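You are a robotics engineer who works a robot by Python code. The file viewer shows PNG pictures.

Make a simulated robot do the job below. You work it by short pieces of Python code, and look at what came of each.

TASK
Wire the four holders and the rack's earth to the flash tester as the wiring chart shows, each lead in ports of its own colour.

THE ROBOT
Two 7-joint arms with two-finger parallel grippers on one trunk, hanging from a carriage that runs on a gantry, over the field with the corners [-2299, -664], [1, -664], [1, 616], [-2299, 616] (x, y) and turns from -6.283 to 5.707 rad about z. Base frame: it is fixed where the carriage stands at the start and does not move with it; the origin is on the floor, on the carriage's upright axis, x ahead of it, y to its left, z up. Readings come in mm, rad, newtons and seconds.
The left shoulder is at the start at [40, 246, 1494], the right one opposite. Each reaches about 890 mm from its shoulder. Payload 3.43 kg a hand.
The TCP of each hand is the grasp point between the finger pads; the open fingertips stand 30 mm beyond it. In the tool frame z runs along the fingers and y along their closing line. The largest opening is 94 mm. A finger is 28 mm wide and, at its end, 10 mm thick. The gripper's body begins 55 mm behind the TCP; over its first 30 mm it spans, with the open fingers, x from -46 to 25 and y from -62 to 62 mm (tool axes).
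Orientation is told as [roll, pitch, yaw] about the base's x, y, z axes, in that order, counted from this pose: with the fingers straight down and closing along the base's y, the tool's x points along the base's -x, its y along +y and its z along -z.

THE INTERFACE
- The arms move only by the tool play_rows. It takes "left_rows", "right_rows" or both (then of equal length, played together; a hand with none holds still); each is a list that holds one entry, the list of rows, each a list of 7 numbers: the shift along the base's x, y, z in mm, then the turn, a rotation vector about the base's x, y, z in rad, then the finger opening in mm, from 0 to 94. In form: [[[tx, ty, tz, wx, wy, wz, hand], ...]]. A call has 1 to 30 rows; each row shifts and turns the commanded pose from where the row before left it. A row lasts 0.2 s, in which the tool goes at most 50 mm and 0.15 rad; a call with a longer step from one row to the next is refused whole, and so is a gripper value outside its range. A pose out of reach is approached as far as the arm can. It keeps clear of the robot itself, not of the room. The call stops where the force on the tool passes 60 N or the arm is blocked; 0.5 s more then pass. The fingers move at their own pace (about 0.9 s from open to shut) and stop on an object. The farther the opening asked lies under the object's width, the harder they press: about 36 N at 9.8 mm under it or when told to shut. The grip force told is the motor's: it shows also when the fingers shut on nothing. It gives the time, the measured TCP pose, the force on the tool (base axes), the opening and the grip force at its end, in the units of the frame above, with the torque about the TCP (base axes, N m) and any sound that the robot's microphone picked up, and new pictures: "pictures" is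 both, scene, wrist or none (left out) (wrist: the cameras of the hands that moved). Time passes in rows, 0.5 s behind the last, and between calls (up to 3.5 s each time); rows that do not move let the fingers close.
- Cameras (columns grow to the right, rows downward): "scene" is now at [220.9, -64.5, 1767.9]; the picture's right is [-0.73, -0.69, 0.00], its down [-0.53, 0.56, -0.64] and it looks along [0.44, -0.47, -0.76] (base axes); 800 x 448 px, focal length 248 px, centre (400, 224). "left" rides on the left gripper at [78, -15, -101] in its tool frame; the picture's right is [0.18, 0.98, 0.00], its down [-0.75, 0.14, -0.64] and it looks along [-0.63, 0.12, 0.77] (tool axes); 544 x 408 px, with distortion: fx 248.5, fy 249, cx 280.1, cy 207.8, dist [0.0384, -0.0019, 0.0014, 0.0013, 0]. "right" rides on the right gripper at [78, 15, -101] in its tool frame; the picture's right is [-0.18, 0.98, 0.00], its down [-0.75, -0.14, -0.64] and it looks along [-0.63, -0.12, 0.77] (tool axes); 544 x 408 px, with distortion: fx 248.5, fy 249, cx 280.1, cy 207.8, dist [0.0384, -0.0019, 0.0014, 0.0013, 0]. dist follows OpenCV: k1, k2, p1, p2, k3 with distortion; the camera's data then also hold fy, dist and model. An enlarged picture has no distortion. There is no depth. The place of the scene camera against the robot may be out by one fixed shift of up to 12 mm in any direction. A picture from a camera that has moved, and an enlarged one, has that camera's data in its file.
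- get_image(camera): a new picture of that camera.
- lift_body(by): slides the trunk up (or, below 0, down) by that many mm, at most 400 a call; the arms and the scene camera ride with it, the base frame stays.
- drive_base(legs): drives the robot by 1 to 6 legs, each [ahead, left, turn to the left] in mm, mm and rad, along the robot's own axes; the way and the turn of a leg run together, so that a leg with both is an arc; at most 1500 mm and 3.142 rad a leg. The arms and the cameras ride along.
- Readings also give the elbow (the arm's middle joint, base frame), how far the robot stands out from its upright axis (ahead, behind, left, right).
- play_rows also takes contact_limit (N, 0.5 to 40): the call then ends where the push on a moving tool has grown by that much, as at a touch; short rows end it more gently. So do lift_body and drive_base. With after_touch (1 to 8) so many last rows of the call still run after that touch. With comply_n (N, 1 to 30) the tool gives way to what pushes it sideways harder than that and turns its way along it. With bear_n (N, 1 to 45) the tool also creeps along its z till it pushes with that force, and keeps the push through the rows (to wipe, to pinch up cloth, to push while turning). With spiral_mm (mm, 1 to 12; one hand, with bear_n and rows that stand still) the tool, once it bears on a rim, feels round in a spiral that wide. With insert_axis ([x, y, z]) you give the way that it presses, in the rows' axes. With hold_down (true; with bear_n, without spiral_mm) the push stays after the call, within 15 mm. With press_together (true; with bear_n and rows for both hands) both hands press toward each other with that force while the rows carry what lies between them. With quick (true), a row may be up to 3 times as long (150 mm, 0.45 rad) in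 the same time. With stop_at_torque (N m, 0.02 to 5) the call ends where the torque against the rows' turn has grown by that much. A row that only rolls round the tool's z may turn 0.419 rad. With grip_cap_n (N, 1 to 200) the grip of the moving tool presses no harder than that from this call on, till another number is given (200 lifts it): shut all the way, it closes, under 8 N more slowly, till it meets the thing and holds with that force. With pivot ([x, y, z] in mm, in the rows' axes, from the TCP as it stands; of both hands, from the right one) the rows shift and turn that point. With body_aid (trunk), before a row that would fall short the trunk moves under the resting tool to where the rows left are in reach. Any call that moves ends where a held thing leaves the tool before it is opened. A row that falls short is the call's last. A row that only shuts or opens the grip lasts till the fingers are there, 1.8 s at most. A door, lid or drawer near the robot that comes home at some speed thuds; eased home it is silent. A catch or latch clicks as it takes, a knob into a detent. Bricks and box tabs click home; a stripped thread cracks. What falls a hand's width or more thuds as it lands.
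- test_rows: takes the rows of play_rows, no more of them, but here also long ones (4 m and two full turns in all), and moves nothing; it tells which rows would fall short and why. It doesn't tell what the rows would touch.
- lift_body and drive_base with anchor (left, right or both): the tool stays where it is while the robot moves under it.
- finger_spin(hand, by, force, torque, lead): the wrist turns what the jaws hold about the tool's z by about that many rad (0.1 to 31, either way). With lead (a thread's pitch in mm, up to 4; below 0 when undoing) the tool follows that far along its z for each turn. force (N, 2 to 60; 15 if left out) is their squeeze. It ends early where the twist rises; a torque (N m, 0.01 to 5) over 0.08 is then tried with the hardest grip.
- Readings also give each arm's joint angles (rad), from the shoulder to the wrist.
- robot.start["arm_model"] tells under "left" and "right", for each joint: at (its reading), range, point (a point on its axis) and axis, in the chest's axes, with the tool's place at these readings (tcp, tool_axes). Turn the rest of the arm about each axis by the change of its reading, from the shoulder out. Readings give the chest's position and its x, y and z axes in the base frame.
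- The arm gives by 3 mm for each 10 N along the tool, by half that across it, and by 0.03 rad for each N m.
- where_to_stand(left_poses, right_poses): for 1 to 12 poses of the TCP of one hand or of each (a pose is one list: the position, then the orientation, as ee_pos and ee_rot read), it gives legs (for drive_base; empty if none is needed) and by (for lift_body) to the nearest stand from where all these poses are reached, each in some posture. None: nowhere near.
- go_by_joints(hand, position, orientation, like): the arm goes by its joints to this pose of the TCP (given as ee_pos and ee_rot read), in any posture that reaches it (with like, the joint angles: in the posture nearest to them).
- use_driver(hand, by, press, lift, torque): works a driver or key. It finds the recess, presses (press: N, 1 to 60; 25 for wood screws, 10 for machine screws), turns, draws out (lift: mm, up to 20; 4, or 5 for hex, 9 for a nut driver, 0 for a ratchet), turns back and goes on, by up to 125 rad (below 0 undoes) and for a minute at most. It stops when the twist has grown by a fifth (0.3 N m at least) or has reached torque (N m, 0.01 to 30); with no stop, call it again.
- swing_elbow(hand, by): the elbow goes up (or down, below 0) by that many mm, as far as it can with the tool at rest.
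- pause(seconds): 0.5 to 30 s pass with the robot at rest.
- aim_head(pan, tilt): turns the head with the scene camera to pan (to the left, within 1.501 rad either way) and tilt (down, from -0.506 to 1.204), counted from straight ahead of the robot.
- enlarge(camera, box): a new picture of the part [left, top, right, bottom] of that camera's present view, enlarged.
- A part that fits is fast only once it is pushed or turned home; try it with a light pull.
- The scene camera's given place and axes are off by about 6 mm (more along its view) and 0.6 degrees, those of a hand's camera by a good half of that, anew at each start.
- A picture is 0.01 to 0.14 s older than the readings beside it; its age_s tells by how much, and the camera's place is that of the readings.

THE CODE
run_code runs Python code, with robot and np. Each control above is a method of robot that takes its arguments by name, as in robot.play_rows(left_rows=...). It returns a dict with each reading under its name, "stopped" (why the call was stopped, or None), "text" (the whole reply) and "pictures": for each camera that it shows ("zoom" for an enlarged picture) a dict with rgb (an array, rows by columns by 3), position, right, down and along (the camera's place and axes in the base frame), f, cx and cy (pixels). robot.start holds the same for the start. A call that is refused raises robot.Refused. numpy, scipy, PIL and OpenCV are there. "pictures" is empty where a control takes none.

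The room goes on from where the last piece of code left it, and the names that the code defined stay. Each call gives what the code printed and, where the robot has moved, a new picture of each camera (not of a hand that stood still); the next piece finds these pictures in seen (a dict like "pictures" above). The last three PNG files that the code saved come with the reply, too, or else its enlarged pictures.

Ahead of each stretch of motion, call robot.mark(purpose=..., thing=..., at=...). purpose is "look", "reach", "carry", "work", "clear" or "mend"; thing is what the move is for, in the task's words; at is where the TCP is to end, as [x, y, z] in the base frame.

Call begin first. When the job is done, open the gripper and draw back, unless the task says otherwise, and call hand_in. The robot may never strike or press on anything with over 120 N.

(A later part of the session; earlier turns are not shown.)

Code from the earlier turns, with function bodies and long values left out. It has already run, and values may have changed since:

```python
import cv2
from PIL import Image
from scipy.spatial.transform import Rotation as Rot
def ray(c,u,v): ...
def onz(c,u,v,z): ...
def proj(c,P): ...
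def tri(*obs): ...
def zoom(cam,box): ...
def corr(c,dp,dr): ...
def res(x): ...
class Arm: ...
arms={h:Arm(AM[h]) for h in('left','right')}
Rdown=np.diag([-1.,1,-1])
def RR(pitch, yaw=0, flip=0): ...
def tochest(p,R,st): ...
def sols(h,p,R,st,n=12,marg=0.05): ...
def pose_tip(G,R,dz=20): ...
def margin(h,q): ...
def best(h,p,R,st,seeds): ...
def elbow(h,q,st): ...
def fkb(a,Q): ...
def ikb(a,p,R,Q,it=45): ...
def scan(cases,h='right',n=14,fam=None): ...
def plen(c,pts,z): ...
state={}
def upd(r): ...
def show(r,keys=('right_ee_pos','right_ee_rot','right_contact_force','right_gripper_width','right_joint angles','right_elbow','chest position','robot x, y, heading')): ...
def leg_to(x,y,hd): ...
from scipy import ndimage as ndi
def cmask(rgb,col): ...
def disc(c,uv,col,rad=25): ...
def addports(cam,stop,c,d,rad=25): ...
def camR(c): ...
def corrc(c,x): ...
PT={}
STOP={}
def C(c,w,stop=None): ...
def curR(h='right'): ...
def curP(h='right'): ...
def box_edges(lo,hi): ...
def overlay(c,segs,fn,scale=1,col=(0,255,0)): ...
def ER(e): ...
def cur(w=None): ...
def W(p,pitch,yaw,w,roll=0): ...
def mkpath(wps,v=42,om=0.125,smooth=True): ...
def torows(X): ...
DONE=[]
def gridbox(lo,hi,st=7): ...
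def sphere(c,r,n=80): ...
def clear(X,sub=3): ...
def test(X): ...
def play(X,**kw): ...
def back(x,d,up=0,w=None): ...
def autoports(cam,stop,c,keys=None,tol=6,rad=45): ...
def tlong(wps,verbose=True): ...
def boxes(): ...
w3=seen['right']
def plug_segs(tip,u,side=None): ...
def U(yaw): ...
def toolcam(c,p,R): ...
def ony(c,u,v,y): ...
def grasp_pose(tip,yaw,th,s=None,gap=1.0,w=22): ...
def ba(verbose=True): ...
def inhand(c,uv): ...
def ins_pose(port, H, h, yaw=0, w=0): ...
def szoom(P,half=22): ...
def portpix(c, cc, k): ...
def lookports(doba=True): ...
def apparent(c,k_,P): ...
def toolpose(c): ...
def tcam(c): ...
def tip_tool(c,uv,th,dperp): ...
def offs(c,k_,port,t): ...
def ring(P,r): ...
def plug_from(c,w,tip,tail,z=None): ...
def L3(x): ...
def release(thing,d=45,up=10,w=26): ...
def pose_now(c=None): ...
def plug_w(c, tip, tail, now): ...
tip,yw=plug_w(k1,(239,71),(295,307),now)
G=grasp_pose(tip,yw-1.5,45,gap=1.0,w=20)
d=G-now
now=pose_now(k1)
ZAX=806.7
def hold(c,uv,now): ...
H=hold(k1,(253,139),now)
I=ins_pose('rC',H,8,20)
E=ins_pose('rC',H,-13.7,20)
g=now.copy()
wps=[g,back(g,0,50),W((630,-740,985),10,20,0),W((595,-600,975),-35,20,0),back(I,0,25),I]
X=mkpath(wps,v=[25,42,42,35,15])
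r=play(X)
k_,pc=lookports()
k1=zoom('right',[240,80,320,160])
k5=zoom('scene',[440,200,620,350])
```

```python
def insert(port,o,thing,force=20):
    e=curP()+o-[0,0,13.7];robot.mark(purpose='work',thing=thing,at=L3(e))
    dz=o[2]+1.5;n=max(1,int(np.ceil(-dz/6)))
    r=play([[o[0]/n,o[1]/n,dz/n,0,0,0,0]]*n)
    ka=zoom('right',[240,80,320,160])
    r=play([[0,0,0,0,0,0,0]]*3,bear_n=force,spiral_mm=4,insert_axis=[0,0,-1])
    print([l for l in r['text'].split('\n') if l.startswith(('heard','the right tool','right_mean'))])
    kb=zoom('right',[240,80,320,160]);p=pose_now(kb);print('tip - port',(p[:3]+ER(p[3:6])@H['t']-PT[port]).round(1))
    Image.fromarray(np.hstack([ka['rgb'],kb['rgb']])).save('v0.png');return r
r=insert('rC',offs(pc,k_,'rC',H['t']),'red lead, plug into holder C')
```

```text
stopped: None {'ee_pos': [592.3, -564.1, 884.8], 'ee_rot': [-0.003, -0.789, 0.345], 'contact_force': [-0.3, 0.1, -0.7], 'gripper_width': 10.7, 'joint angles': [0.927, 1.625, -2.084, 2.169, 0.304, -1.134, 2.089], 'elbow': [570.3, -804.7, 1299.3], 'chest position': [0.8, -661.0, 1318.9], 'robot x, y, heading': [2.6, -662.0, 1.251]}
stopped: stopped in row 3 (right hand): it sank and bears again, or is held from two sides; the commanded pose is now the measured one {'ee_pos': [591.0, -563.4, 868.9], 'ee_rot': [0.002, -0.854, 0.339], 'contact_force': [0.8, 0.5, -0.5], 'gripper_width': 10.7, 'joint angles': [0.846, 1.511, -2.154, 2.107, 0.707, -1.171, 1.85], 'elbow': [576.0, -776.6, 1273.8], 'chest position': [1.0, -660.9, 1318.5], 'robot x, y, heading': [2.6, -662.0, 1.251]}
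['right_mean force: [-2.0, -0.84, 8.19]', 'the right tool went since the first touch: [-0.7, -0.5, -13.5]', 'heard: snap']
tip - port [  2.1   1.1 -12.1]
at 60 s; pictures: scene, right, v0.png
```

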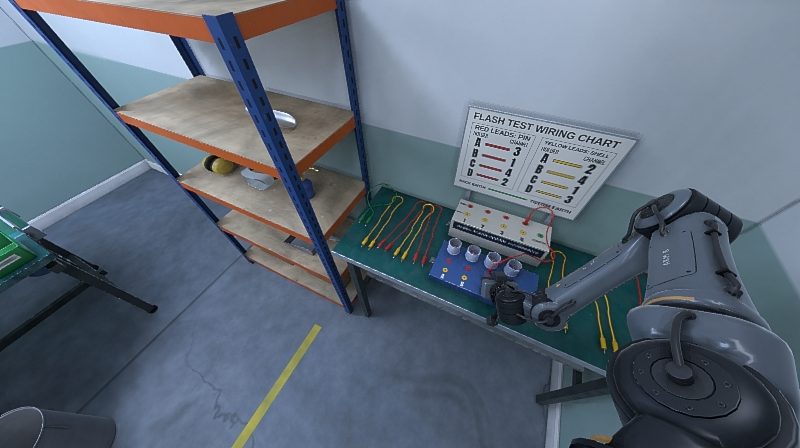

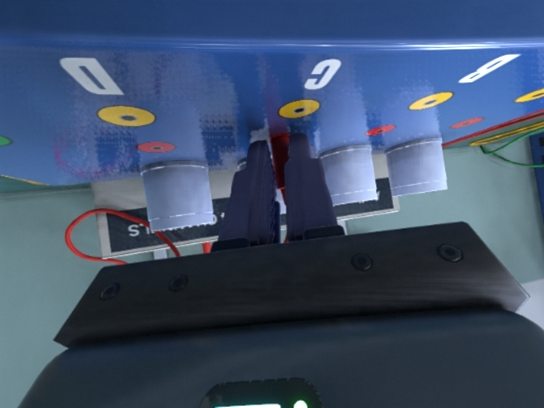

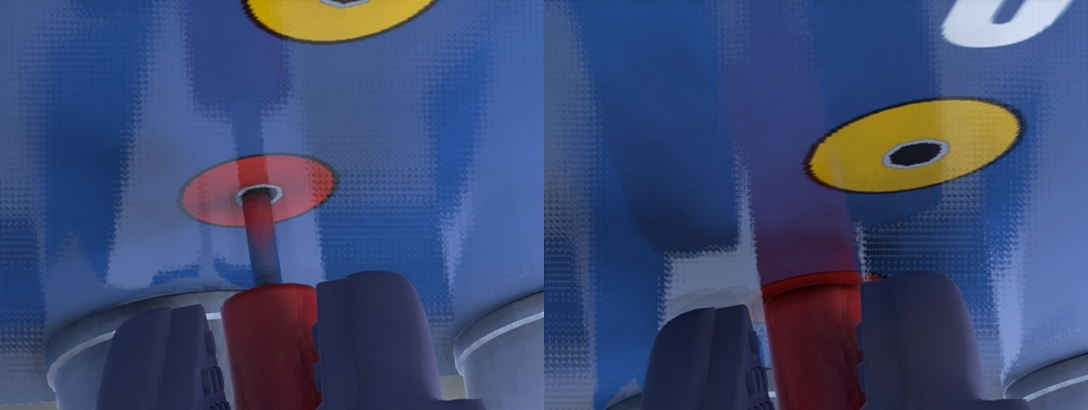

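```python
DONE.append('rC')
tip,yw=plug_from(w3,'r',(78,127.5),(74,192));plug_from(w3,'r',(43,129),(38,193))
c0=cur(26);e=back(c0,45,10)
for th in (45,42,38):
    G=grasp_pose(tip,yw,th,gap=0.8)
    tlong([c0,e,W((600,-800,980),-5,10,24),W((615,-980,910),33,yw,22),back(G,0,35),G,back(G,0,50),W((660,-850,1020),5,15,0),W((810,-560,1000),th-90,15,0)])
```

```text
tip [  579.3 -1020.9   806.7] len 53.6 yaw -2.3
tip [  578.4 -1052.4   806.7] len 53.7 yaw -2.6
test: right hand would fall short: row 4, 5, 6 (row 4: joint 3 at its end (1 is at the shoulder); short by 42.0 mm and 0.14 rad; another posture of the arm reaches the last pose; with body_aid the robot looks for a place from which the rows are in reach)
test: right hand would fall short: row 4, 5, 6 (row 4: joint 3 at its end (1 is at the shoulder); short by 40.0 mm and 0.087 rad; another posture of the arm reaches the last pose; with body_aid the robot looks for a place from which the rows are in reach)
test: right hand would fall short: row 4, 5, 6 (row 4: joint 3 at its end (1 is at the shoulder); short by 38.0 mm and 0.07 rad; another posture of the arm reaches the last pose; with body_aid the robot looks for a place from which the rows are in reach)
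at 60 s; pictures: scene
```

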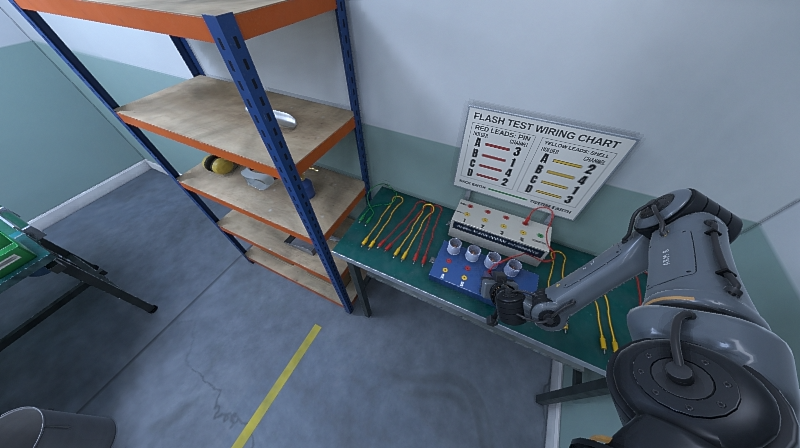

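```python
def scanposes(poses,sts,fam=[0.3,1.4,-1.6,1.2,-0.8,0.6,2.1],n=16):
    for cy,zc,hd in sts:
        st=(0,cy,zc,np.radians(hd));m,Q=scan([(x[:3],ER(x[3:6]),st) for x in poses.values()],n=n,fam=fam)
        print((cy,zc,hd),' '.join(f"{k}:{mm:.2f}{np.round(q,1).tolist() if i<2 else ''}" for i,(k,mm,q) in enumerate(zip(poses,m,Q))))
G=grasp_pose(tip,yw,45,gap=0.8)
poses=dict(G=G,pre=back(G,0,45),t3=ins_pose('r3',H,-13,10),rA=ins_pose('rA',H,-13,25),mid=W((660,-850,1020),5,15,0))
scanposes(poses,[(-661,z,72) for z in(1319,1270,1220,1170)]+[(-661,z,62) for z in(1319,1270,1220)])
```

```text
(-661, 1319, 72) G:-9.00[1.6, 1.7, -2.9, 0.8, -0.1, 1.4, 2.5] pre:0.49[-0.5, 1.3, -1.3, 0.6, -0.4, 1.5, 2.3] t3:0.52 rA:0.56 mid:0.26
(-661, 1270, 72) G:0.50[-0.5, 1.4, -1.3, 0.6, -0.4, 1.5, 2.3] pre:0.47[-0.6, 1.4, -1.3, 0.6, -0.8, 1.5, 1.9] t3:0.58 rA:0.45 mid:0.17
(-661, 1220, 72) G:0.48[-0.6, 1.4, -1.2, 0.7, -0.8, 1.5, 1.9] pre:0.36[-0.5, 1.5, -1.4, 0.7, -1.1, 1.6, 1.6] t3:0.54 rA:0.37 mid:0.09
(-661, 1170, 72) G:0.36[-0.6, 1.5, -1.3, 0.7, -1.1, 1.6, 1.6] pre:0.53[0.1, 1.8, -2.0, 1.1, -0.4, 1.5, 2.2] t3:0.53 rA:-0.04 mid:0.02
(-661, 1319, 62) G:0.38[0.3, 1.2, -2.1, 0.4, -0.3, 1.6, 2.5] pre:0.21[0.5, 1.3, -2.4, 0.5, -0.7, 1.5, 2.1] t3:0.91 rA:0.66 mid:0.44
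(-661, 1270, 62) G:0.20[0.6, 1.3, -2.4, 0.5, -0.8, 1.5, 2.0] pre:-0.05[0.7, 1.3, -2.6, 0.5, -1.1, 1.6, 1.7] t3:0.74 rA:0.56 mid:0.34
(-661, 1220, 62) G:0.01[-1.1, 1.7, -0.7, 1.0, -0.1, 1.4, 2.6] pre:0.39[-0.8, 1.8, -1.0, 1.0, -0.4, 1.4, 2.4] t3:0.62 rA:0.47 mid:0.25
at 60 s; pictures: none, as the robot has not moved
```

```python
def up(x,dz): y=x.copy();y[2]+=dz;return y
for dz in (50,100):
  for th in (45,40):
    G=grasp_pose(tip,yw,th,gap=0.8);print(dz,th,end=' ')
    tlong([c0,e,up(e,70)]+[up(x,dz) for x in [W((600,-800,980),-5,10,24),W((615,-980,910),33,yw,22),back(G,0,35),G,back(G,0,50),W((660,-850,1020),5,15,0),W((810,-560,1000),th-90,15,0)]])
print(robot.where_to_stand(right_poses=[[*map(float,G[:6])]])['text'])
```

```text
50 45 test: right hand would fall short: row 5, 6, 7 (row 5: joint 3 at its end (1 is at the shoulder); short by 19.0 mm and 0.07 rad; another posture of the arm reaches the last pose; with body_aid the robot looks for a place from which the rows are in reach)
50 40 test: right hand would fall short: row 5, 6, 7 (row 5: joint 3 at its end (1 is at the shoulder); short by 15.0 mm and 0.035 rad; another posture of the arm reaches the last pose; with body_aid the robot looks for a place from which the rows are in reach)
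100 45 test: right hand would fall short: row 3, 6 (row 3: joint 4 at its end (1 is at the shoulder); short by 225.0 mm and 0.698 rad; another posture of the arm reaches the last pose; with body_aid the robot looks for a place from which the rows are in reach)
100 40 test: right hand would fall short: row 3, 6 (row 3: joint 4 at its end (1 is at the shoulder); short by 225.0 mm and 0.698 rad; another posture of the arm reaches the last pose; with body_aid the robot looks for a place from which the rows are in reach)
legs: [[0.0, 0.0, -0.262]]
by: -300.0
at 60 s; pictures: scene
```

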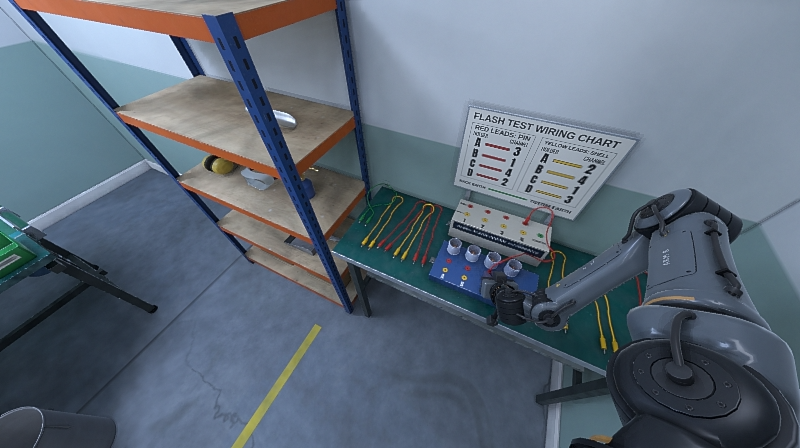

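```python
def stand():
    c=state['chest position'];ax=state['chest axes'][0];return (c[0],c[1],c[2],np.arctan2(ax[1],ax[0]))
def q2x(q,st=None,w=22):
    st=st or stand();x,R,P,A=arms['right'].fk(q);Rz=Rot.from_euler('z',st[3]).as_matrix()
    return np.r_[Rz@x+st[:3],Rot.from_matrix(Rz@R@Rdown.T).as_euler('xyz'),w]
def ikq(x,q0,st=None,marg=0.03):
    q,e_=arms['right'].ik(*tochest(x[:3],ER(x[3:6]),st or stand()),q0,marg,150);return q,e_
def jline(qa,qb,n=12,st=None):
    X=np.array([q2x(qa+(qb-qa)*s,st) for s in np.linspace(0,1,n)])
    for s,x in zip(np.linspace(0,1,n),X): print(x[:3].round(),np.degrees(x[3:6]).round(),elbow('right',qa+(qb-qa)*s,st or stand()).round())
    print(clear(X,2))
qn=np.array(state['right_joint angles']);print(q2x(qn)[:6],cur()[:6])
e=back(c0,50,25);qa,er=ikq(e,qn);print(qa,er)
G=grasp_pose(tip,yw,45,gap=0.8);Ph=back(G,0,35+50)
qb,er=ikq(Ph,[-0.4,1.4,-1.3,0.6,-0.6,1.5,2.1]);print(qb,er)
jline(qa,qb)
```

```text
[ 590.23 -564.23  869.33    0.     -0.85    0.34] [ 591.   -563.4   868.9     0.     -0.85    0.34]
[ 0.81  1.5  -2.23  2.31  1.37 -1.23  1.24] 0.0004526776196280307
[-0.57  1.42 -1.26  0.64 -0.74  1.52  1.99] 5.752650428206155e-05
[ 556. -576.  927.] [  0. -49.  19.] [ 574. -781. 1270.]
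[ 570. -560.  892.] [ -3. -53.  36.] [ 573. -782. 1266.]
[ 573. -561.  847.] [ -6. -51.  52.] [ 572. -785. 1262.]
[ 572. -586.  797.] [ -4. -44.  63.] [ 570. -788. 1258.]
[ 572. -636.  751.] [  0. -34.  69.] [ 569. -792. 1254.]
[ 574. -706.  718.] [  7. -21.  71.] [ 566. -796. 1251.]
[ 580. -788.  707.] [13. -7. 69.] [ 564. -801. 1248.]
[ 587. -869.  720.] [18.  7. 65.] [ 562. -807. 1246.]
[ 594. -939.  756.] [19. 22. 56.] [ 559. -813. 1244.]
[ 602. -990.  806.] [17. 35. 42.] [ 557. -820. 1244.]
[  612. -1017.   862.] [10. 43. 22.] [ 554. -827. 1244.]
[  628. -1023.   917.] [ 0. 45. -2.] [ 551. -834. 1245.]
{('fing', 'plug_rC'): -1.8, ('fing', 'rack'): -17.4, ('fing', 'bench'): -19.9, ('body', 'rack'): -17.4, ('cam', 'bench'): -19.8, ('body', 'bench'): -19.9, ('wrist', 'rack'): -15.6, ('cam', 'rack'): 17.0, ('wrist', 'bench'): -10.0, ('wrist', 'wallR'): 16.5}
at 60 s; pictures: none, as the robot has not moved
```

```python
e=back(c0,45,10)
for dz in (0,30,50):
  for th in (45,41):
    G=grasp_pose(tip,yw,th,gap=0.8);print(dz,th,end=' ')
    tlong([c0,e,W((580,-690,950),0,10,24),W((610,-820,900),40,5,22),back(G,0,35+dz),up(G,dz),up(G,dz+50),up(W((640,-870,950),30,10,0),dz),up(W((700,-720,1030),-10,15,0),dz),up(W((810,-560,1000),th-90,15,0),dz)])
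```

```text
0 45 test: right hand would fall short: row 5, 7, 8, 9 (row 5: the arm is stretched; short by 4.0 mm and 0.0 rad; another posture of the arm reaches the last pose; with body_aid the robot looks for a place from which the rows are in reach)
0 41 test: right hand would fall short: row 7, 8, 9 (row 7: joint 1, 5 at its end (1 is at the shoulder); short by 100.0 mm and 0.175 rad; another posture of the arm reaches the last pose; with body_aid the robot looks for a place from which the rows are in reach)
30 45 test: right hand would fall short: row 4, 5, 6 (row 4: joint 3 at its end (1 is at the shoulder); short by 49.0 mm and 0.035 rad; another posture of the arm reaches the last pose; with body_aid the robot looks for a place from which the rows are in reach)
30 41 test: right hand would fall short: row 4, 5, 6 (row 4: joint 3 at its end (1 is at the shoulder); short by 40.0 mm and 0.017 rad; another posture of the arm reaches the last pose; with body_aid the robot looks for a place from which the rows are in reach)
50 45 test: right hand would fall short: row 4, 5, 6 (row 4: joint 3 at its end (1 is at the shoulder); short by 36.0 mm and 0.035 rad; another posture of the arm reaches the last pose; with body_aid the robot looks for a place from which the rows are in reach)
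50 41 test: right hand would fall short: row 4, 5, 6 (row 4: joint 3 at its end (1 is at the shoulder); short by 25.0 mm and 0.017 rad; another posture of the arm reaches the last pose; with body_aid the robot looks for a place from which the rows are in reach)
at 60 s; pictures: scene
```

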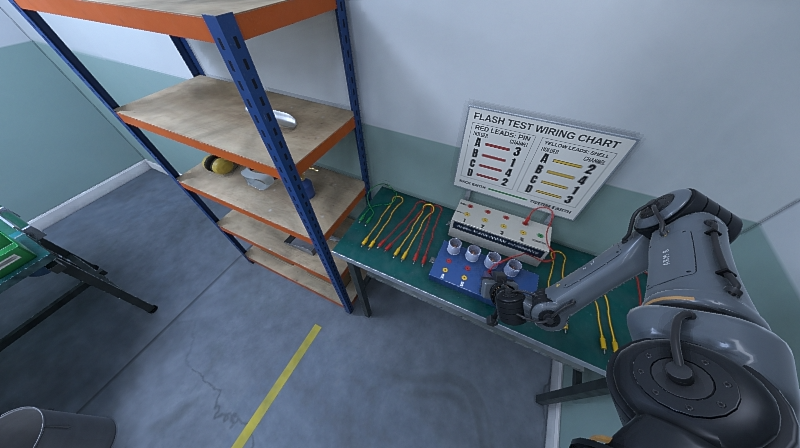

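```python
for th in (43,42):
  G=grasp_pose(tip,yw,th,gap=0.8)
  pre=[c0,e,W((580,-690,950),0,10,24),W((610,-820,900),40,5,22),back(G,0,35),G]
  for via in ([up(G,30),W((615,-820,885),42,8,0),W((640,-700,990),0,15,0)],[up(G,30),W((620,-940,900),20,5,0),W((660,-760,1010),-15,15,0)],[up(G,30),W((630,-900,890),25,15,0),W((660,-720,1000),-10,25,0)]):
    print(th,end=' ');tlong(pre+via+[W((810,-560,1000),th-90,15,0),W((820,-560,935),th-90,15,0)])
```

```text
43 test: every row is in reach
43 test: right hand would fall short: row 7, 8, 9, 10 (row 7: joint 1, 5 at its end (1 is at the shoulder); short by 47.0 mm and 0.209 rad; another posture of the arm reaches the last pose; with body_aid the robot looks for a place from which the rows are in reach)
43 test: every row is in reach
42 test: every row is in reach
42 test: right hand would fall short: row 7, 8, 9, 10 (row 7: joint 1, 5 at its end (1 is at the shoulder); short by 48.0 mm and 0.227 rad; another posture of the arm reaches the last pose; with body_aid the robot looks for a place from which the rows are in reach)
42 test: every row is in reach
at 60 s; pictures: scene
```

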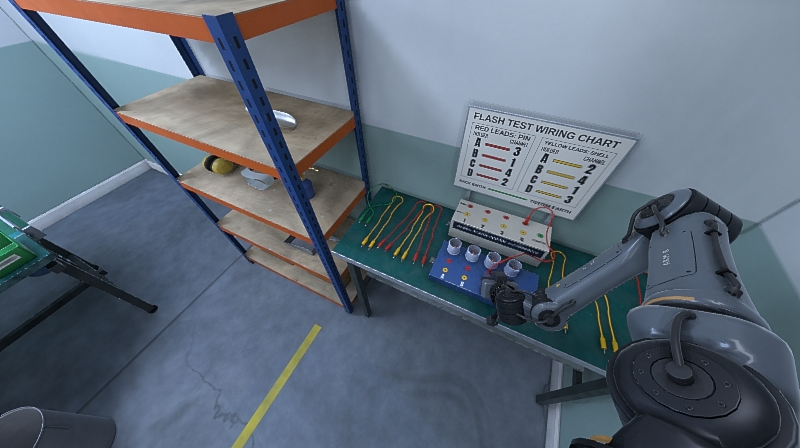

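```python
e=release('red lead, plug in holder C')
m1=robot.get_image(camera='right')['pictures']['right']
G=grasp_pose(tip,yw,43,gap=0.8)
X=mkpath([e,W((580,-690,950),0,10,24),W((610,-820,900),40,5,22),back(G,0,30)],v=[42,42,40]);test(X);tlong([e,W((580,-690,950),0,10,24),W((610,-820,900),40,5,22),back(G,0,30),G])
def ok(X): return 'every row' in robot.test_rows(right_rows=[torows(X)[:30]])['text']
if ok(X):
    robot.mark(purpose='reach',thing='second red lead, first plug',at=L3(G))
    r=play(X)
    k1=zoom('right',[200,70,370,240]);k5=zoom('scene',[440,200,620,350])
    Image.fromarray(m1['rgb']).save('v0.png');Image.fromarray(k1['rgb']).save('v1.png');Image.fromarray(k5['rgb']).save('v2.png')
```

```text
stopped: None {'ee_pos': [558.4, -575.3, 909.5], 'ee_rot': [0.005, -0.851, 0.34], 'contact_force': [-0.1, 0.3, -0.6], 'gripper_width': 25.5, 'joint angles': [0.794, 1.484, -2.218, 2.258, 1.271, -1.223, 1.358], 'elbow': [572.0, -777.9, 1262.6], 'chest position': [0.9, -661.0, 1318.9], 'robot x, y, heading': [2.6, -662.0, 1.251]}
test: every row is in reach
rows 20 clear {('wrist', 'wallR'): 16.7}
test: every row is in reach
stopped: None {'ee_pos': [624.7, -1025.8, 863.9], 'ee_rot': [0.0, 0.752, -0.044], 'contact_force': [0.2, 0.8, -0.4], 'gripper_width': 22.6, 'joint angles': [-0.754, 1.318, -1.175, 0.6, 0.274, 1.461, 2.899], 'elbow': [531.1, -864.4, 1227.3], 'chest position': [-0.8, -660.8, 1319.2], 'robot x, y, heading': [2.6, -662.0, 1.251]}
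  off [-2.6 -3.   1.7] [ 0.    0.   -0.01]
at 69 s; pictures: scene, right, v0.png, v1.png, v2.png
```

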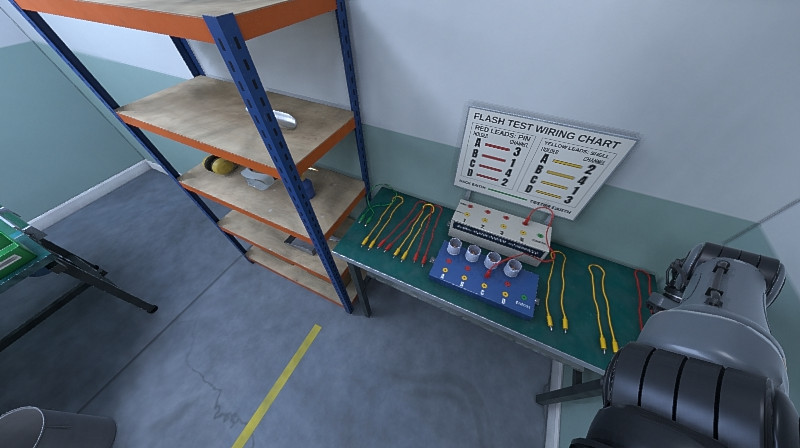

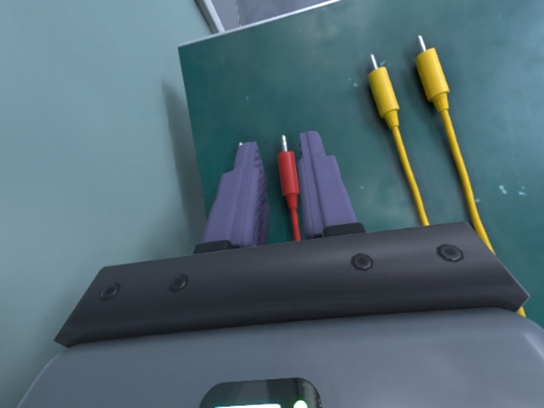

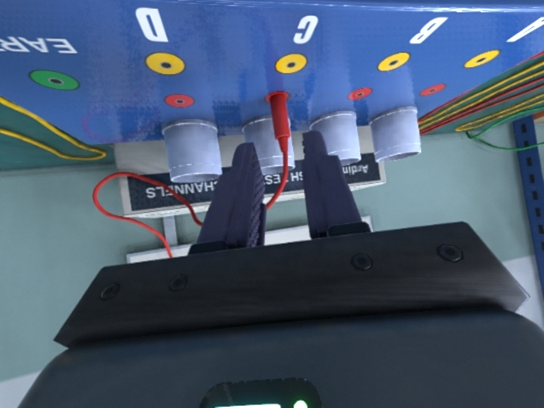

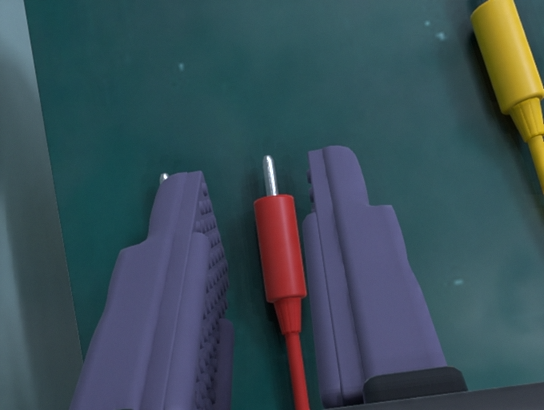

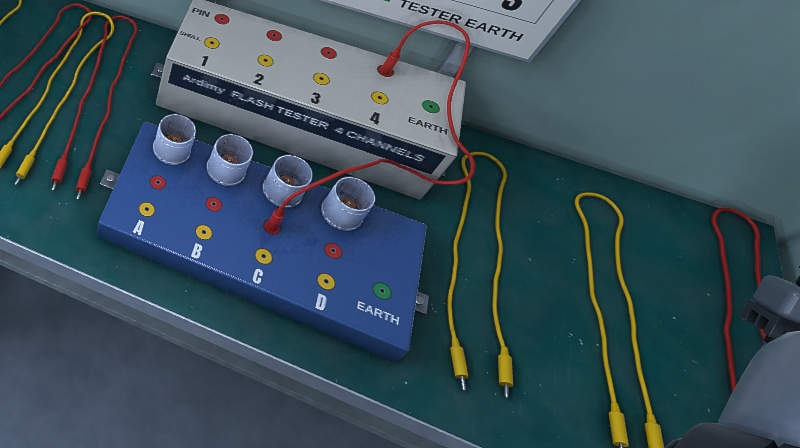

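```python
def descend(c,tippx,tailpx,th,w=22,gap=0.6,dl=0.):
    now=pose_now(c);tip,yw=plug_w(c,tippx,tailpx,now);G=grasp_pose(tip,yw,th,gap=gap,w=w);G[:3]+=dl*U(yw+90);now[6]=w
    a=up(G,(now[2]-G[2])*0.45);X=mkpath([now,a,G],v=[14,9])
    print(robot.test_rows(right_rows=[torows(X)])['text'],clear(X[-1:]))
    r=play(X);k=zoom('right',[230,90,340,240]);return G,k
G,k1=descend(k1,(267.5,156),(291,333),43);now=pose_now(k1);print(now-G)
```

```text
tip [  578.7 -1023.9   806.7] len 53.2 yaw -2.9
every row is in reach {('wrist', 'wallR'): 11.8, ('fing', 'bench'): 0.6}
stopped: None {'ee_pos': [628.5, -1024.2, 832.7], 'ee_rot': [0.0, 0.752, -0.053], 'contact_force': [0.2, 0.6, 1.2], 'gripper_width': 22.7, 'joint angles': [-0.489, 1.141, -1.374, 0.288, 0.037, 1.585, 2.719], 'elbow': [503.0, -860.0, 1165.5], 'chest position': [1.4, -661.2, 1317.7], 'robot x, y, heading': [2.6, -662.0, 1.251]}
  off [1.7 2.1 0.7] [ 0.  0. -0.]
[ 1.9   1.87  0.14 -0.    0.   -0.    0.7 ]
at 70 s; pictures: scene, right, 169_zoom.png
```

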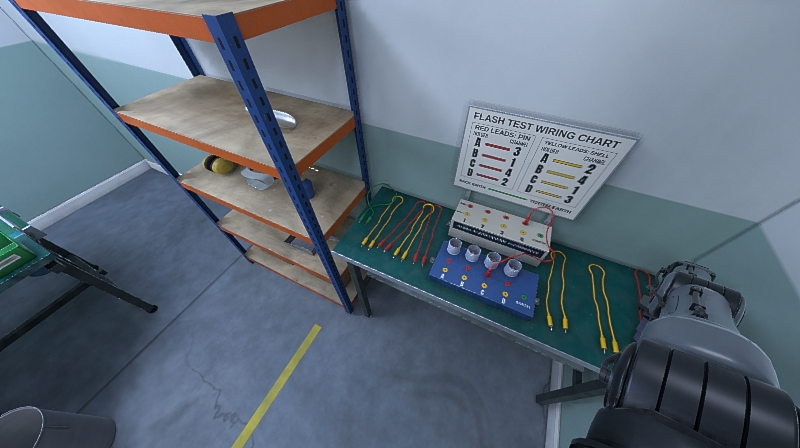

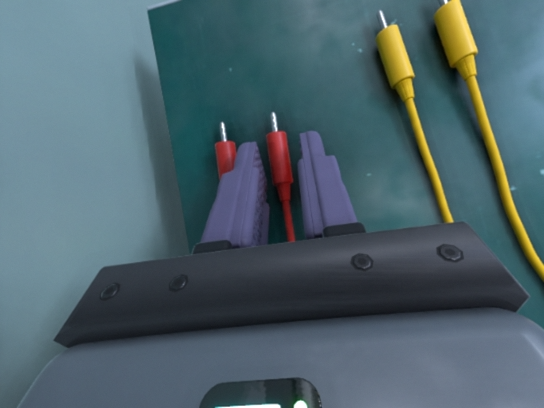

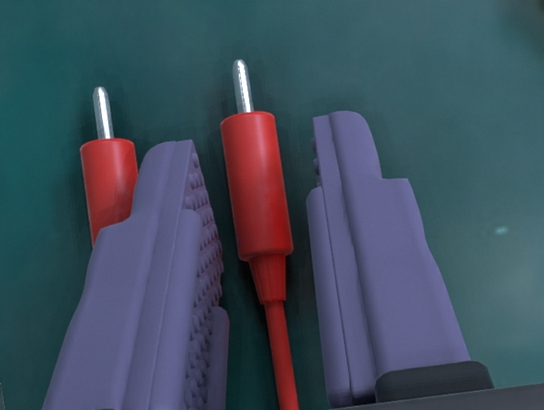

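```python
def grip(c,tippx,tailpx,th,w=22,dz=0.):
    now=pose_now(c);tip,yw=plug_w(c,tippx,tailpx,now);G=grasp_pose(tip,yw,th,gap=0.6,w=w);d=G-now;print('corr',d.round(3))
    rows=[[0,0,0,0,0,0,0]]
    if np.linalg.norm(d[:2])>1.0 or abs(d[5])>0.03 or dz: rows=[[d[0],d[1],dz,0,0,float(np.clip(d[5],-.12,.12)),w]]+rows
    r=play(rows);k=zoom('right',[240,90,320,170]);return k,pose_now(k)
def pintip(c,guess=(255,140)):
    # top end of the bright pin in the standard enlargement
    g=c['rgb'].astype(int);hsv=cv2.cvtColor(c['rgb'],cv2.COLOR_RGB2HSV)
    m=(g[...,0]>0.62*g[...,1]+8)&(g[...,0]>55);m[:,:190]=0;m[:,330:]=0;m[250:]=0;m=ndi.binary_opening(m,iterations=2)
    lab,n=ndi.label(m);l=np.bincount(lab[lab>0]).argmax();ys,xs=np.nonzero(lab==l);y0=ys.min();s=ys<y0+8
    return (float(xs[s].mean()),float(y0))
k1,now=grip(k1,(239,60),(273,302),43);px=pintip(k1);print(px);H=hold(k1,px,now)
I=ins_pose('r3',H,8,15);E=ins_pose('r3',H,-13.7,15);print(clear([E]))
g=now.copy();g[6]=0
for wps in ([g,up(g,30),W((615,-820,885),42,8,0),W((640,-700,1000),0,15,0),W((740,-600,1040),-40,15,0),up(I,40),I],[g,up(g,30),W((630,-900,890),25,15,0),W((660,-720,1010),-10,25,0),W((760,-600,1040),-45,15,0),up(I,40),I]):
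    X=mkpath(wps,v=[20,42,42,42,35,15]);test(X)
```

```text
tip [  578.5 -1023.6   806.7] len 53.4 yaw -2.9
corr [-2.14 -1.57 -0.14  0.   -0.    0.   -0.7 ]
stopped: None {'ee_pos': [626.5, -1025.5, 831.0], 'ee_rot': [-0.001, 0.753, -0.045], 'contact_force': [0.9, 0.2, 3.0], 'gripper_width': 10.3, 'joint angles': [-0.515, 1.18, -1.356, 0.37, 0.045, 1.539, 2.717], 'elbow': [510.0, -858.6, 1177.8], 'chest position': [1.6, -661.4, 1317.6], 'robot x, y, heading': [2.6, -662.0, 1.251]}
(253.734375, 131.0)
t [17.9  0.1 50. ] s 23.3 th 43.0
{('fing', 'tester'): 2.8, ('fing', 'chart'): 18.7}
test: every row is in reach
rows 26 clear {('wrist', 'wallR'): 13.1, ('fing', 'bench'): -0.3, ('fing', 'chart'): 18.7}
test: every row is in reach
rows 23 clear {('wrist', 'wallR'): 13.1, ('fing', 'bench'): -0.3, ('fing', 'chart'): 18.7}
at 71 s; pictures: scene, right, 172_zoom.png
```

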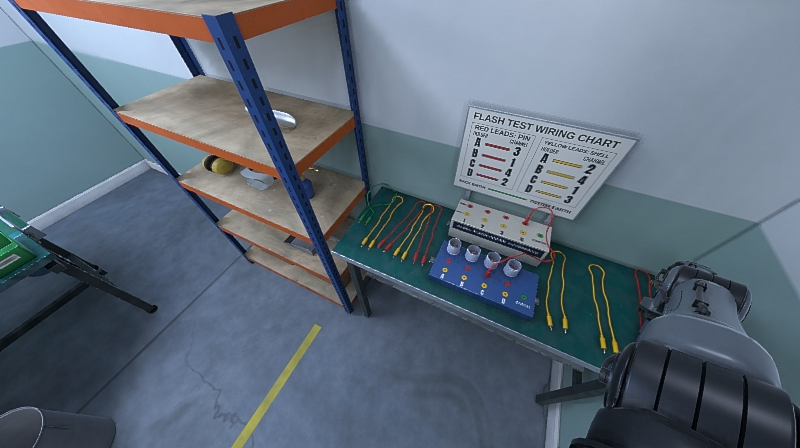

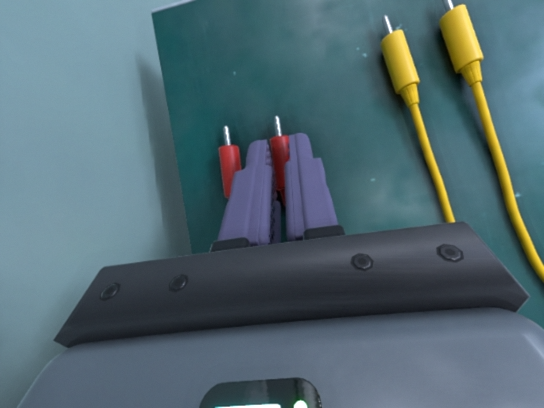

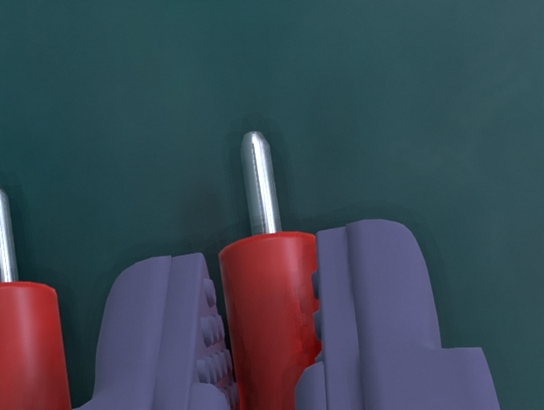

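```python
I=ins_pose('r3',H,8,3);E=ins_pose('r3',H,-13.7,3)
X=mkpath([g,up(g,30),W((630,-900,890),25,15,0),W((660,-720,1010),-10,20,0),W((760,-590,1035),-45,8,0),up(I,40),I],v=[20,42,42,42,35,15]);test(X)
def hover(port):
    k_,pc=lookports();k1=zoom('right',[240,80,320,160]);o=offs(pc,k_,port,H['t']);print(STOP.get(('r',k_)),'offset',o,'tip px',proj(C(tcam(k1),'r'),H['t']))
    k5=zoom('scene',SB);Image.fromarray(k1['rgb']).save('v0.png');Image.fromarray(k5['rgb']).save('v1.png');return o,k5
SB=[440,190,680,370]
if ok(X):
    robot.mark(purpose='carry',thing='second red lead, plug for tester channel 3',at=L3(E))
    r=play(X);o,k5=hover('r3')
```

```text
test: every row is in reach
rows 23 clear {('wrist', 'wallR'): 13.1, ('fing', 'bench'): -0.3}
stopped: None {'ee_pos': [818.5, -557.3, 952.1], 'ee_rot': [0.004, -0.816, 0.056], 'contact_force': [-0.2, -0.5, 0.4], 'gripper_width': 10.2, 'joint angles': [-0.033, 1.709, -0.689, 1.662, -0.555, -0.696, 2.749], 'elbow': [577.0, -781.0, 1342.3], 'chest position': [1.3, -661.2, 1317.6], 'robot x, y, heading': [2.6, -662.0, 1.251]}
  off [-2.2 -0.3 -1.9] [0. 0. 0.]
ports seen {'r3': ([1.9, 8.5], 0.93), 'y3': ([3.4, 15.0], 0.92), 'y4': ([9.7, 12.8], 0.95), 'r2': ([-2.0, 10.1], 0.96)}
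[-0.35 -1.12 -1.39  0.68  0.04 -0.25] offset [ 1.2   0.24 -5.61] tip px [254.59 182.29]
at 77 s; pictures: scene, right, v0.png, v1.png
```

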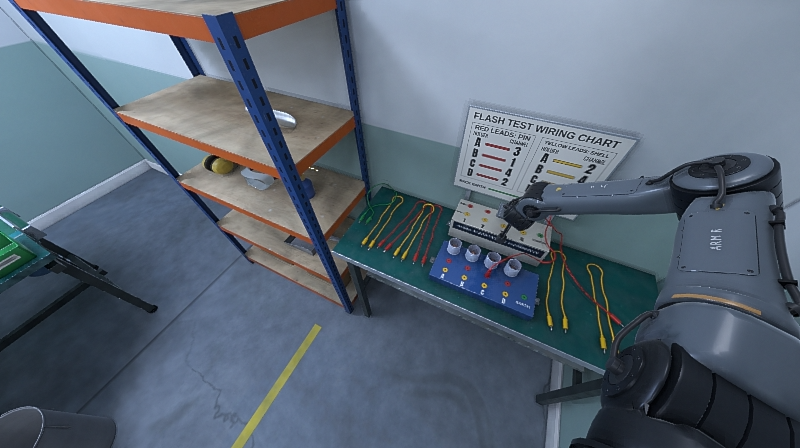

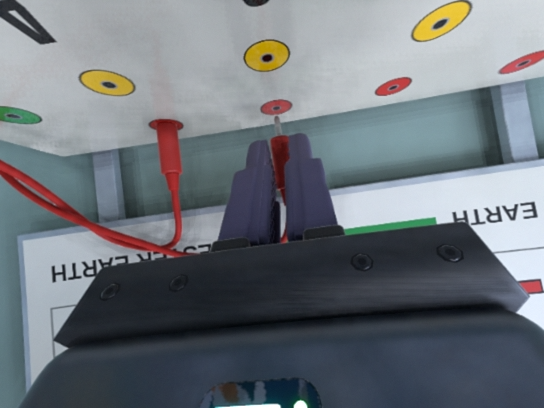

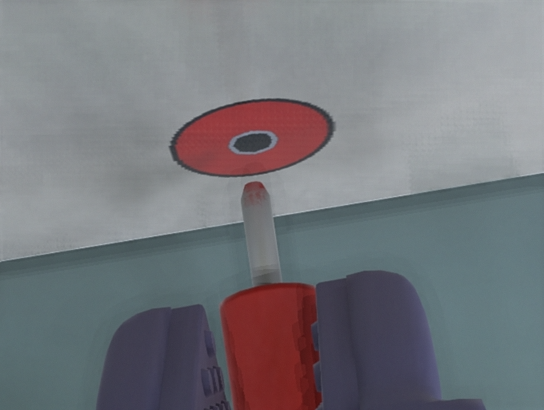

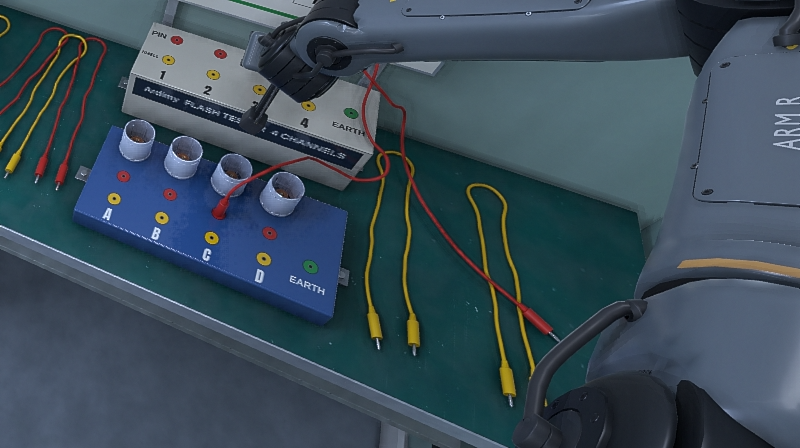

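```python
r=insert('r3',o,'second red lead, plug into tester channel 3')
k5=zoom('scene',[585,295,635,340]);Image.fromarray(k5['rgb']).save('v1.png')
```

```text
stopped: None {'ee_pos': [822.2, -559.2, 948.7], 'ee_rot': [0.005, -0.816, 0.056], 'contact_force': [-0.3, 0.9, -0.7], 'gripper_width': 10.2, 'joint angles': [-0.035, 1.698, -0.689, 1.649, -0.546, -0.696, 2.737], 'elbow': [572.8, -777.0, 1341.2], 'chest position': [1.4, -661.2, 1317.6], 'robot x, y, heading': [2.6, -662.0, 1.251]}
stopped: stopped in row 3 (right hand): it sank and bears again, or is held from two sides; the commanded pose is now the measured one {'ee_pos': [818.5, -556.5, 933.0], 'ee_rot': [0.019, -0.876, 0.04], 'contact_force': [1.8, -0.8, 1.7], 'gripper_width': 10.3, 'joint angles': [-0.054, 1.646, -0.707, 1.646, -0.457, -0.794, 2.693], 'elbow': [577.5, -778.3, 1320.7], 'chest position': [1.8, -661.2, 1317.4], 'robot x, y, heading': [2.6, -662.0, 1.251]}
['right_mean force: [-2.42, 0.12, 8.23]', 'the right tool went since the first touch: [-3.4, 0.8, -14.8]', 'heard: snap']
tip - port [  0.4   1.4 -11.9]
at 83 s; pictures: scene, right, v0.png, v1.png
```

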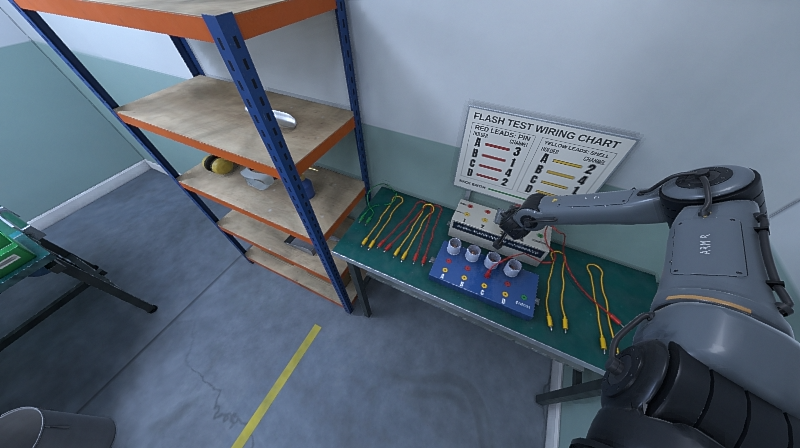

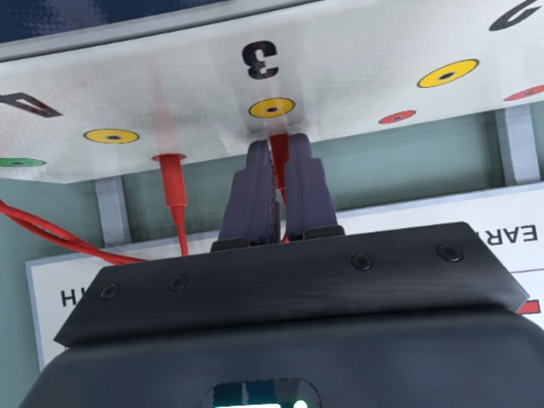

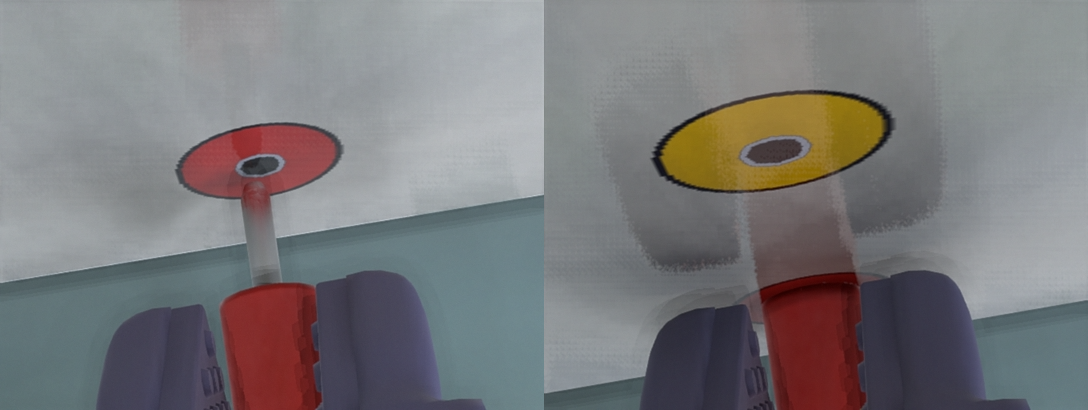

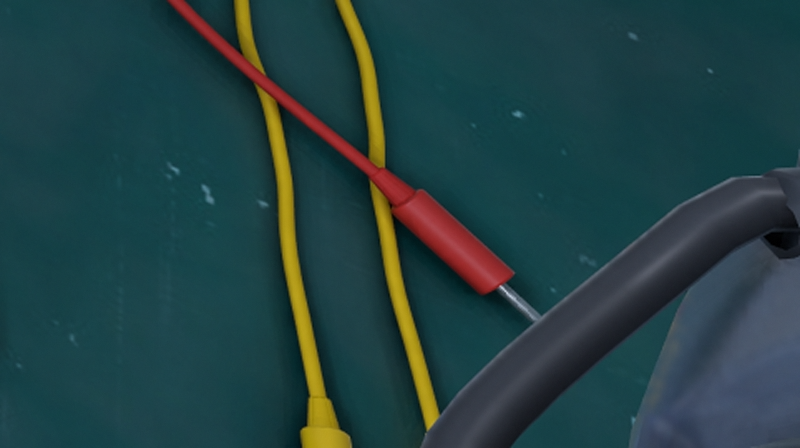

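```python
DONE.append('r3')
def plug_from2(c,w,face,tail):
    cc=C(c,w);a=onz(cc,*face,ZAX);b=onz(cc,*tail,ZAX);d=b-a;y=float(np.degrees(np.arctan2(d[1],d[0])));tip=a-13.7*U(y)
    print('tip',tip.round(1),'len',np.linalg.norm(d).round(1),'yaw',round(y,1));return tip,y
tip,yw=plug_from2(k5,'s',(497,284),(375,173))
def sl(c,w,uvs,tip,yw,z=802):
    print([(round(float((P-tip)@U(yw)-13.7),1),round(float((P-tip)@U(yw+90)),1)) for P in [onz(C(c,w),*uv,z) for uv in uvs]])
sl(k5,'s',[(378,150),(382,205),(388,240),(393,275),(404,315),(418,365),(430,420)],tip,yw)
sl(k5,'s',[(272,115),(284,180),(288,240),(300,305),(312,370)],tip,yw)
```

```text
tip [ 640.5 -976.8  806.7] len 39.6 yaw 55.0
[(43.3, -12.1), (31.8, 3.6), (24.2, 12.3), (16.8, 21.3), (7.7, 29.8), (-3.4, 40.2), (-14.8, 52.3)]
[(67.2, 6.9), (52.0, 23.2), (39.5, 39.7), (25.3, 54.9), (11.5, 69.7)]
at 83 s; pictures: none, as the robot has not moved
```

```python
c0=cur(26);e=back(c0,45,25)
G=grasp_pose(tip,yw,45,gap=0.6,w=20);G0=G.copy();G0[:3]-=14*U(yw);print(G)
wps=[e,W((700,-660,1040),-20,20,24),W((650,-860,960),20,45,22),back(G0,0,30)]
tlong([c0]+wps+[G0,G,up(G,40),W((640,-800,960),20,45,0),W((600,-600,1020),-25,30,0),W((590,-435,930),-45,25,0),W((590,-435,870),-45,25,0)])
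X=mkpath(wps,v=[42,42,32]);print(len(X),clear(X),clear([G]))
```

```text
[ 668.31 -937.05  831.61    0.      0.79    0.96   20.  ]
test: every row is in reach
19 {} {('fing', 'bench'): 0.6}
at 83 s; pictures: scene
```

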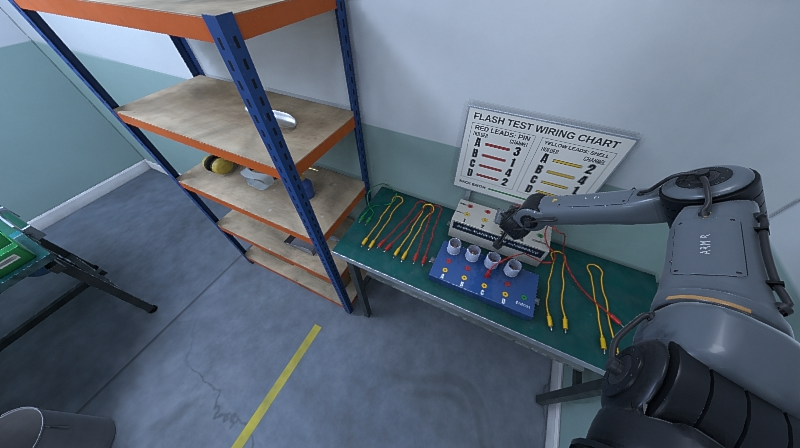

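```python
CMD=None
def release(thing,d=45,up=10,w=26):
    c0=pose_now();c0[6]=w;e=back(c0,d,up);robot.mark(purpose='clear',thing=thing,at=L3(e))
    r=play([[0,0,0,0,0,0,w]]+torows(mkpath([c0,e],v=25)));n=pose_now();e[:6]+=0.3*(n[:6]-e[:6]);return e
def descend(c,tippx,tailpx,th,w=22,gap=0.6,dl=0.,slide=0,cmd=None):
    now=pose_now(c);tip,yw=plug_w(c,tippx,tailpx,now);G=grasp_pose(tip,yw,th,gap=gap,w=w);G[:3]+=dl*U(yw+90)
    if cmd is not None: now[:6]=(now[:6]+cmd[:6])/2
    now[6]=w;G0=G.copy();G0[:3]-=slide*U(yw)
    a=up(G0,(now[2]-G[2])*0.45);X=mkpath([now,a,G0],v=[14,9])
    if slide: X=np.vstack([X,mkpath([G0,G],v=5,smooth=False)[1:]])
    t_=robot.test_rows(right_rows=[torows(X)])['text'];print(t_,clear(X[-1:]));assert 'every row' in t_
    r=play(X);k=zoom('right',[230,90,340,240]);return G,k
e=release('second red lead, plug in tester channel 3',45,25)
m1=robot.get_image(camera='right')['pictures']['right']
X=mkpath([e]+wps[1:],v=[42,42,32])
if ok(X):
    robot.mark(purpose='reach',thing='second red lead, other plug',at=L3(G))
    r=play(X)
    k1=zoom('right',[200,70,370,240]);k5=zoom('scene',SB)
    Image.fromarray(m1['rgb']).save('v0.png');Image.fromarray(k1['rgb']).save('v1.png');Image.fromarray(k5['rgb']).save('v2.png')
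```

```text
stopped: None {'ee_pos': [783.0, -558.9, 984.2], 'ee_rot': [0.019, -0.876, 0.04], 'contact_force': [0.5, 0.4, 0.1], 'gripper_width': 25.6, 'joint angles': [-0.002, 1.815, -0.742, 1.862, -0.614, -0.817, 2.918], 'elbow': [570.0, -781.4, 1380.3], 'chest position': [1.3, -661.2, 1317.6], 'robot x, y, heading': [2.6, -662.0, 1.251]}
stopped: None {'ee_pos': [662.4, -950.4, 860.5], 'ee_rot': [-0.001, 0.792, 0.956], 'contact_force': [0.4, 0.1, 0.2], 'gripper_width': 20.6, 'joint angles': [-0.49, 1.408, -0.541, 0.892, -1.393, 0.211, 1.164], 'elbow': [562.0, -810.2, 1240.8], 'chest position': [1.6, -661.4, 1317.8], 'robot x, y, heading': [2.6, -662.0, 1.251]}
  off [ 2.1 -1.9 -1.1] [-0.    0.01 -0.  ]
at 89 s; pictures: scene, right, v0.png, v1.png, v2.png
```

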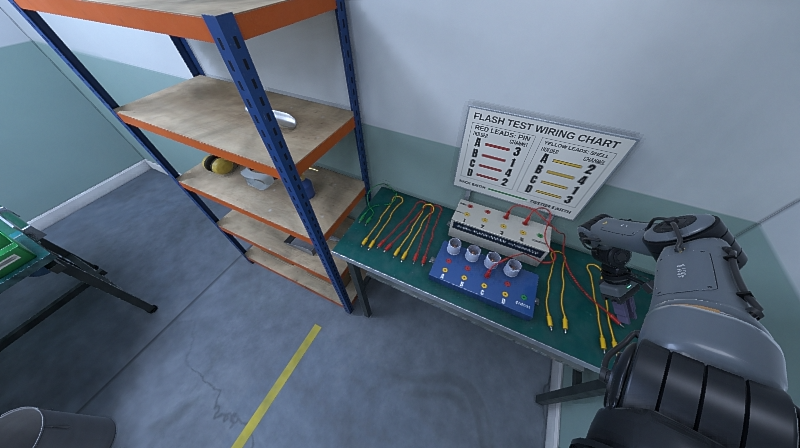

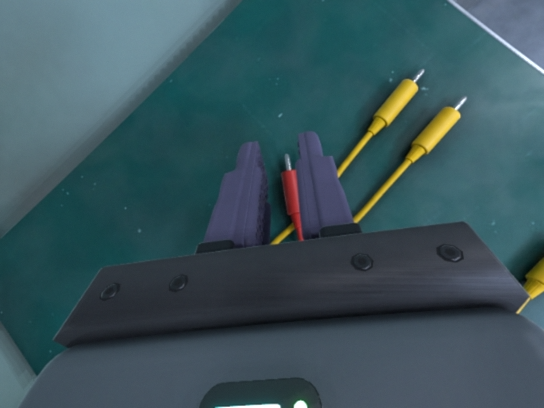

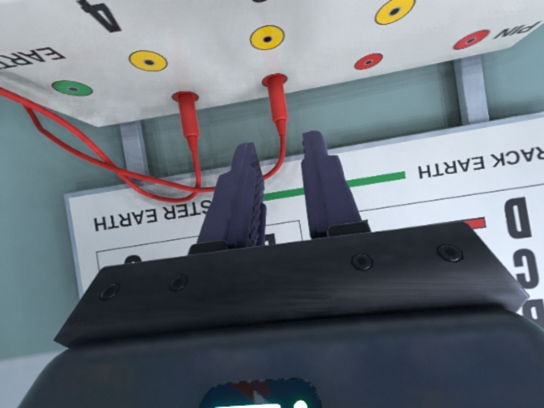

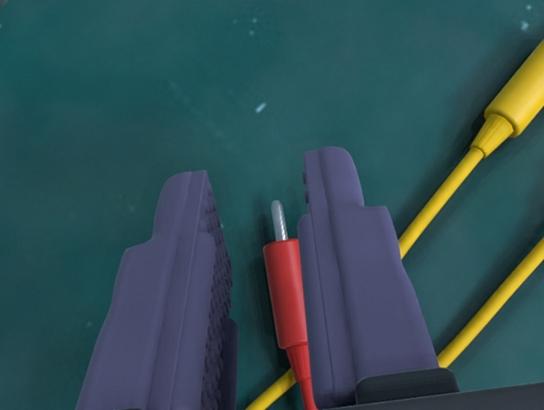

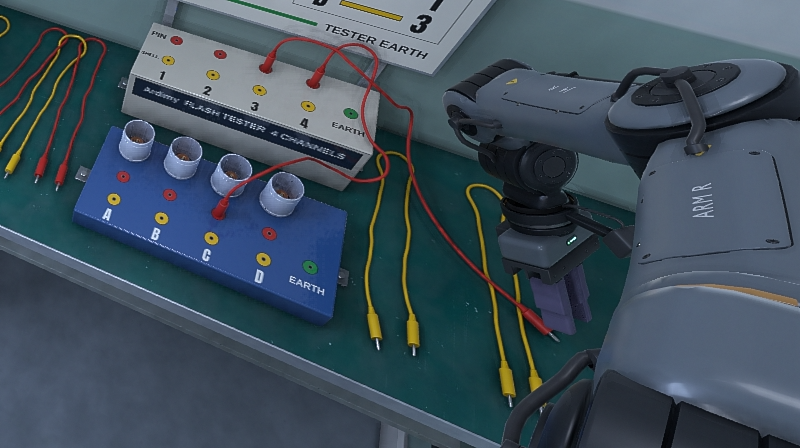

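```python
G,k1=descend(k1,(276.5,201),(304,381),45,w=20,gap=0.9,slide=14,dl=-0.7,cmd=X[-1]);now=pose_now(k1);print(now-G)
k5=zoom('scene',[585,295,635,340])
```

```text
tip [ 642.4 -977.7  806.7] len 53.3 yaw 55.7
every row is in reach {('fing', 'bench'): 0.9}
stopped: None {'ee_pos': [668.3, -937.9, 830.5], 'ee_rot': [0.001, 0.794, 0.974], 'contact_force': [0.1, 0.0, 0.5], 'gripper_width': 20.6, 'joint angles': [-0.087, 1.295, -0.876, 0.677, -1.428, 0.152, 1.065], 'elbow': [556.8, -786.4, 1202.5], 'chest position': [1.3, -661.4, 1317.9], 'robot x, y, heading': [2.6, -662.0, 1.251]}
  off [-2.   0.2 -1.4] [0.   0.01 0.  ]
[-2.02 -0.08 -1.13 -0.    0.01  0.    0.6 ]
at 92 s; pictures: scene, right, 204_zoom.png, 205_zoom.png
```

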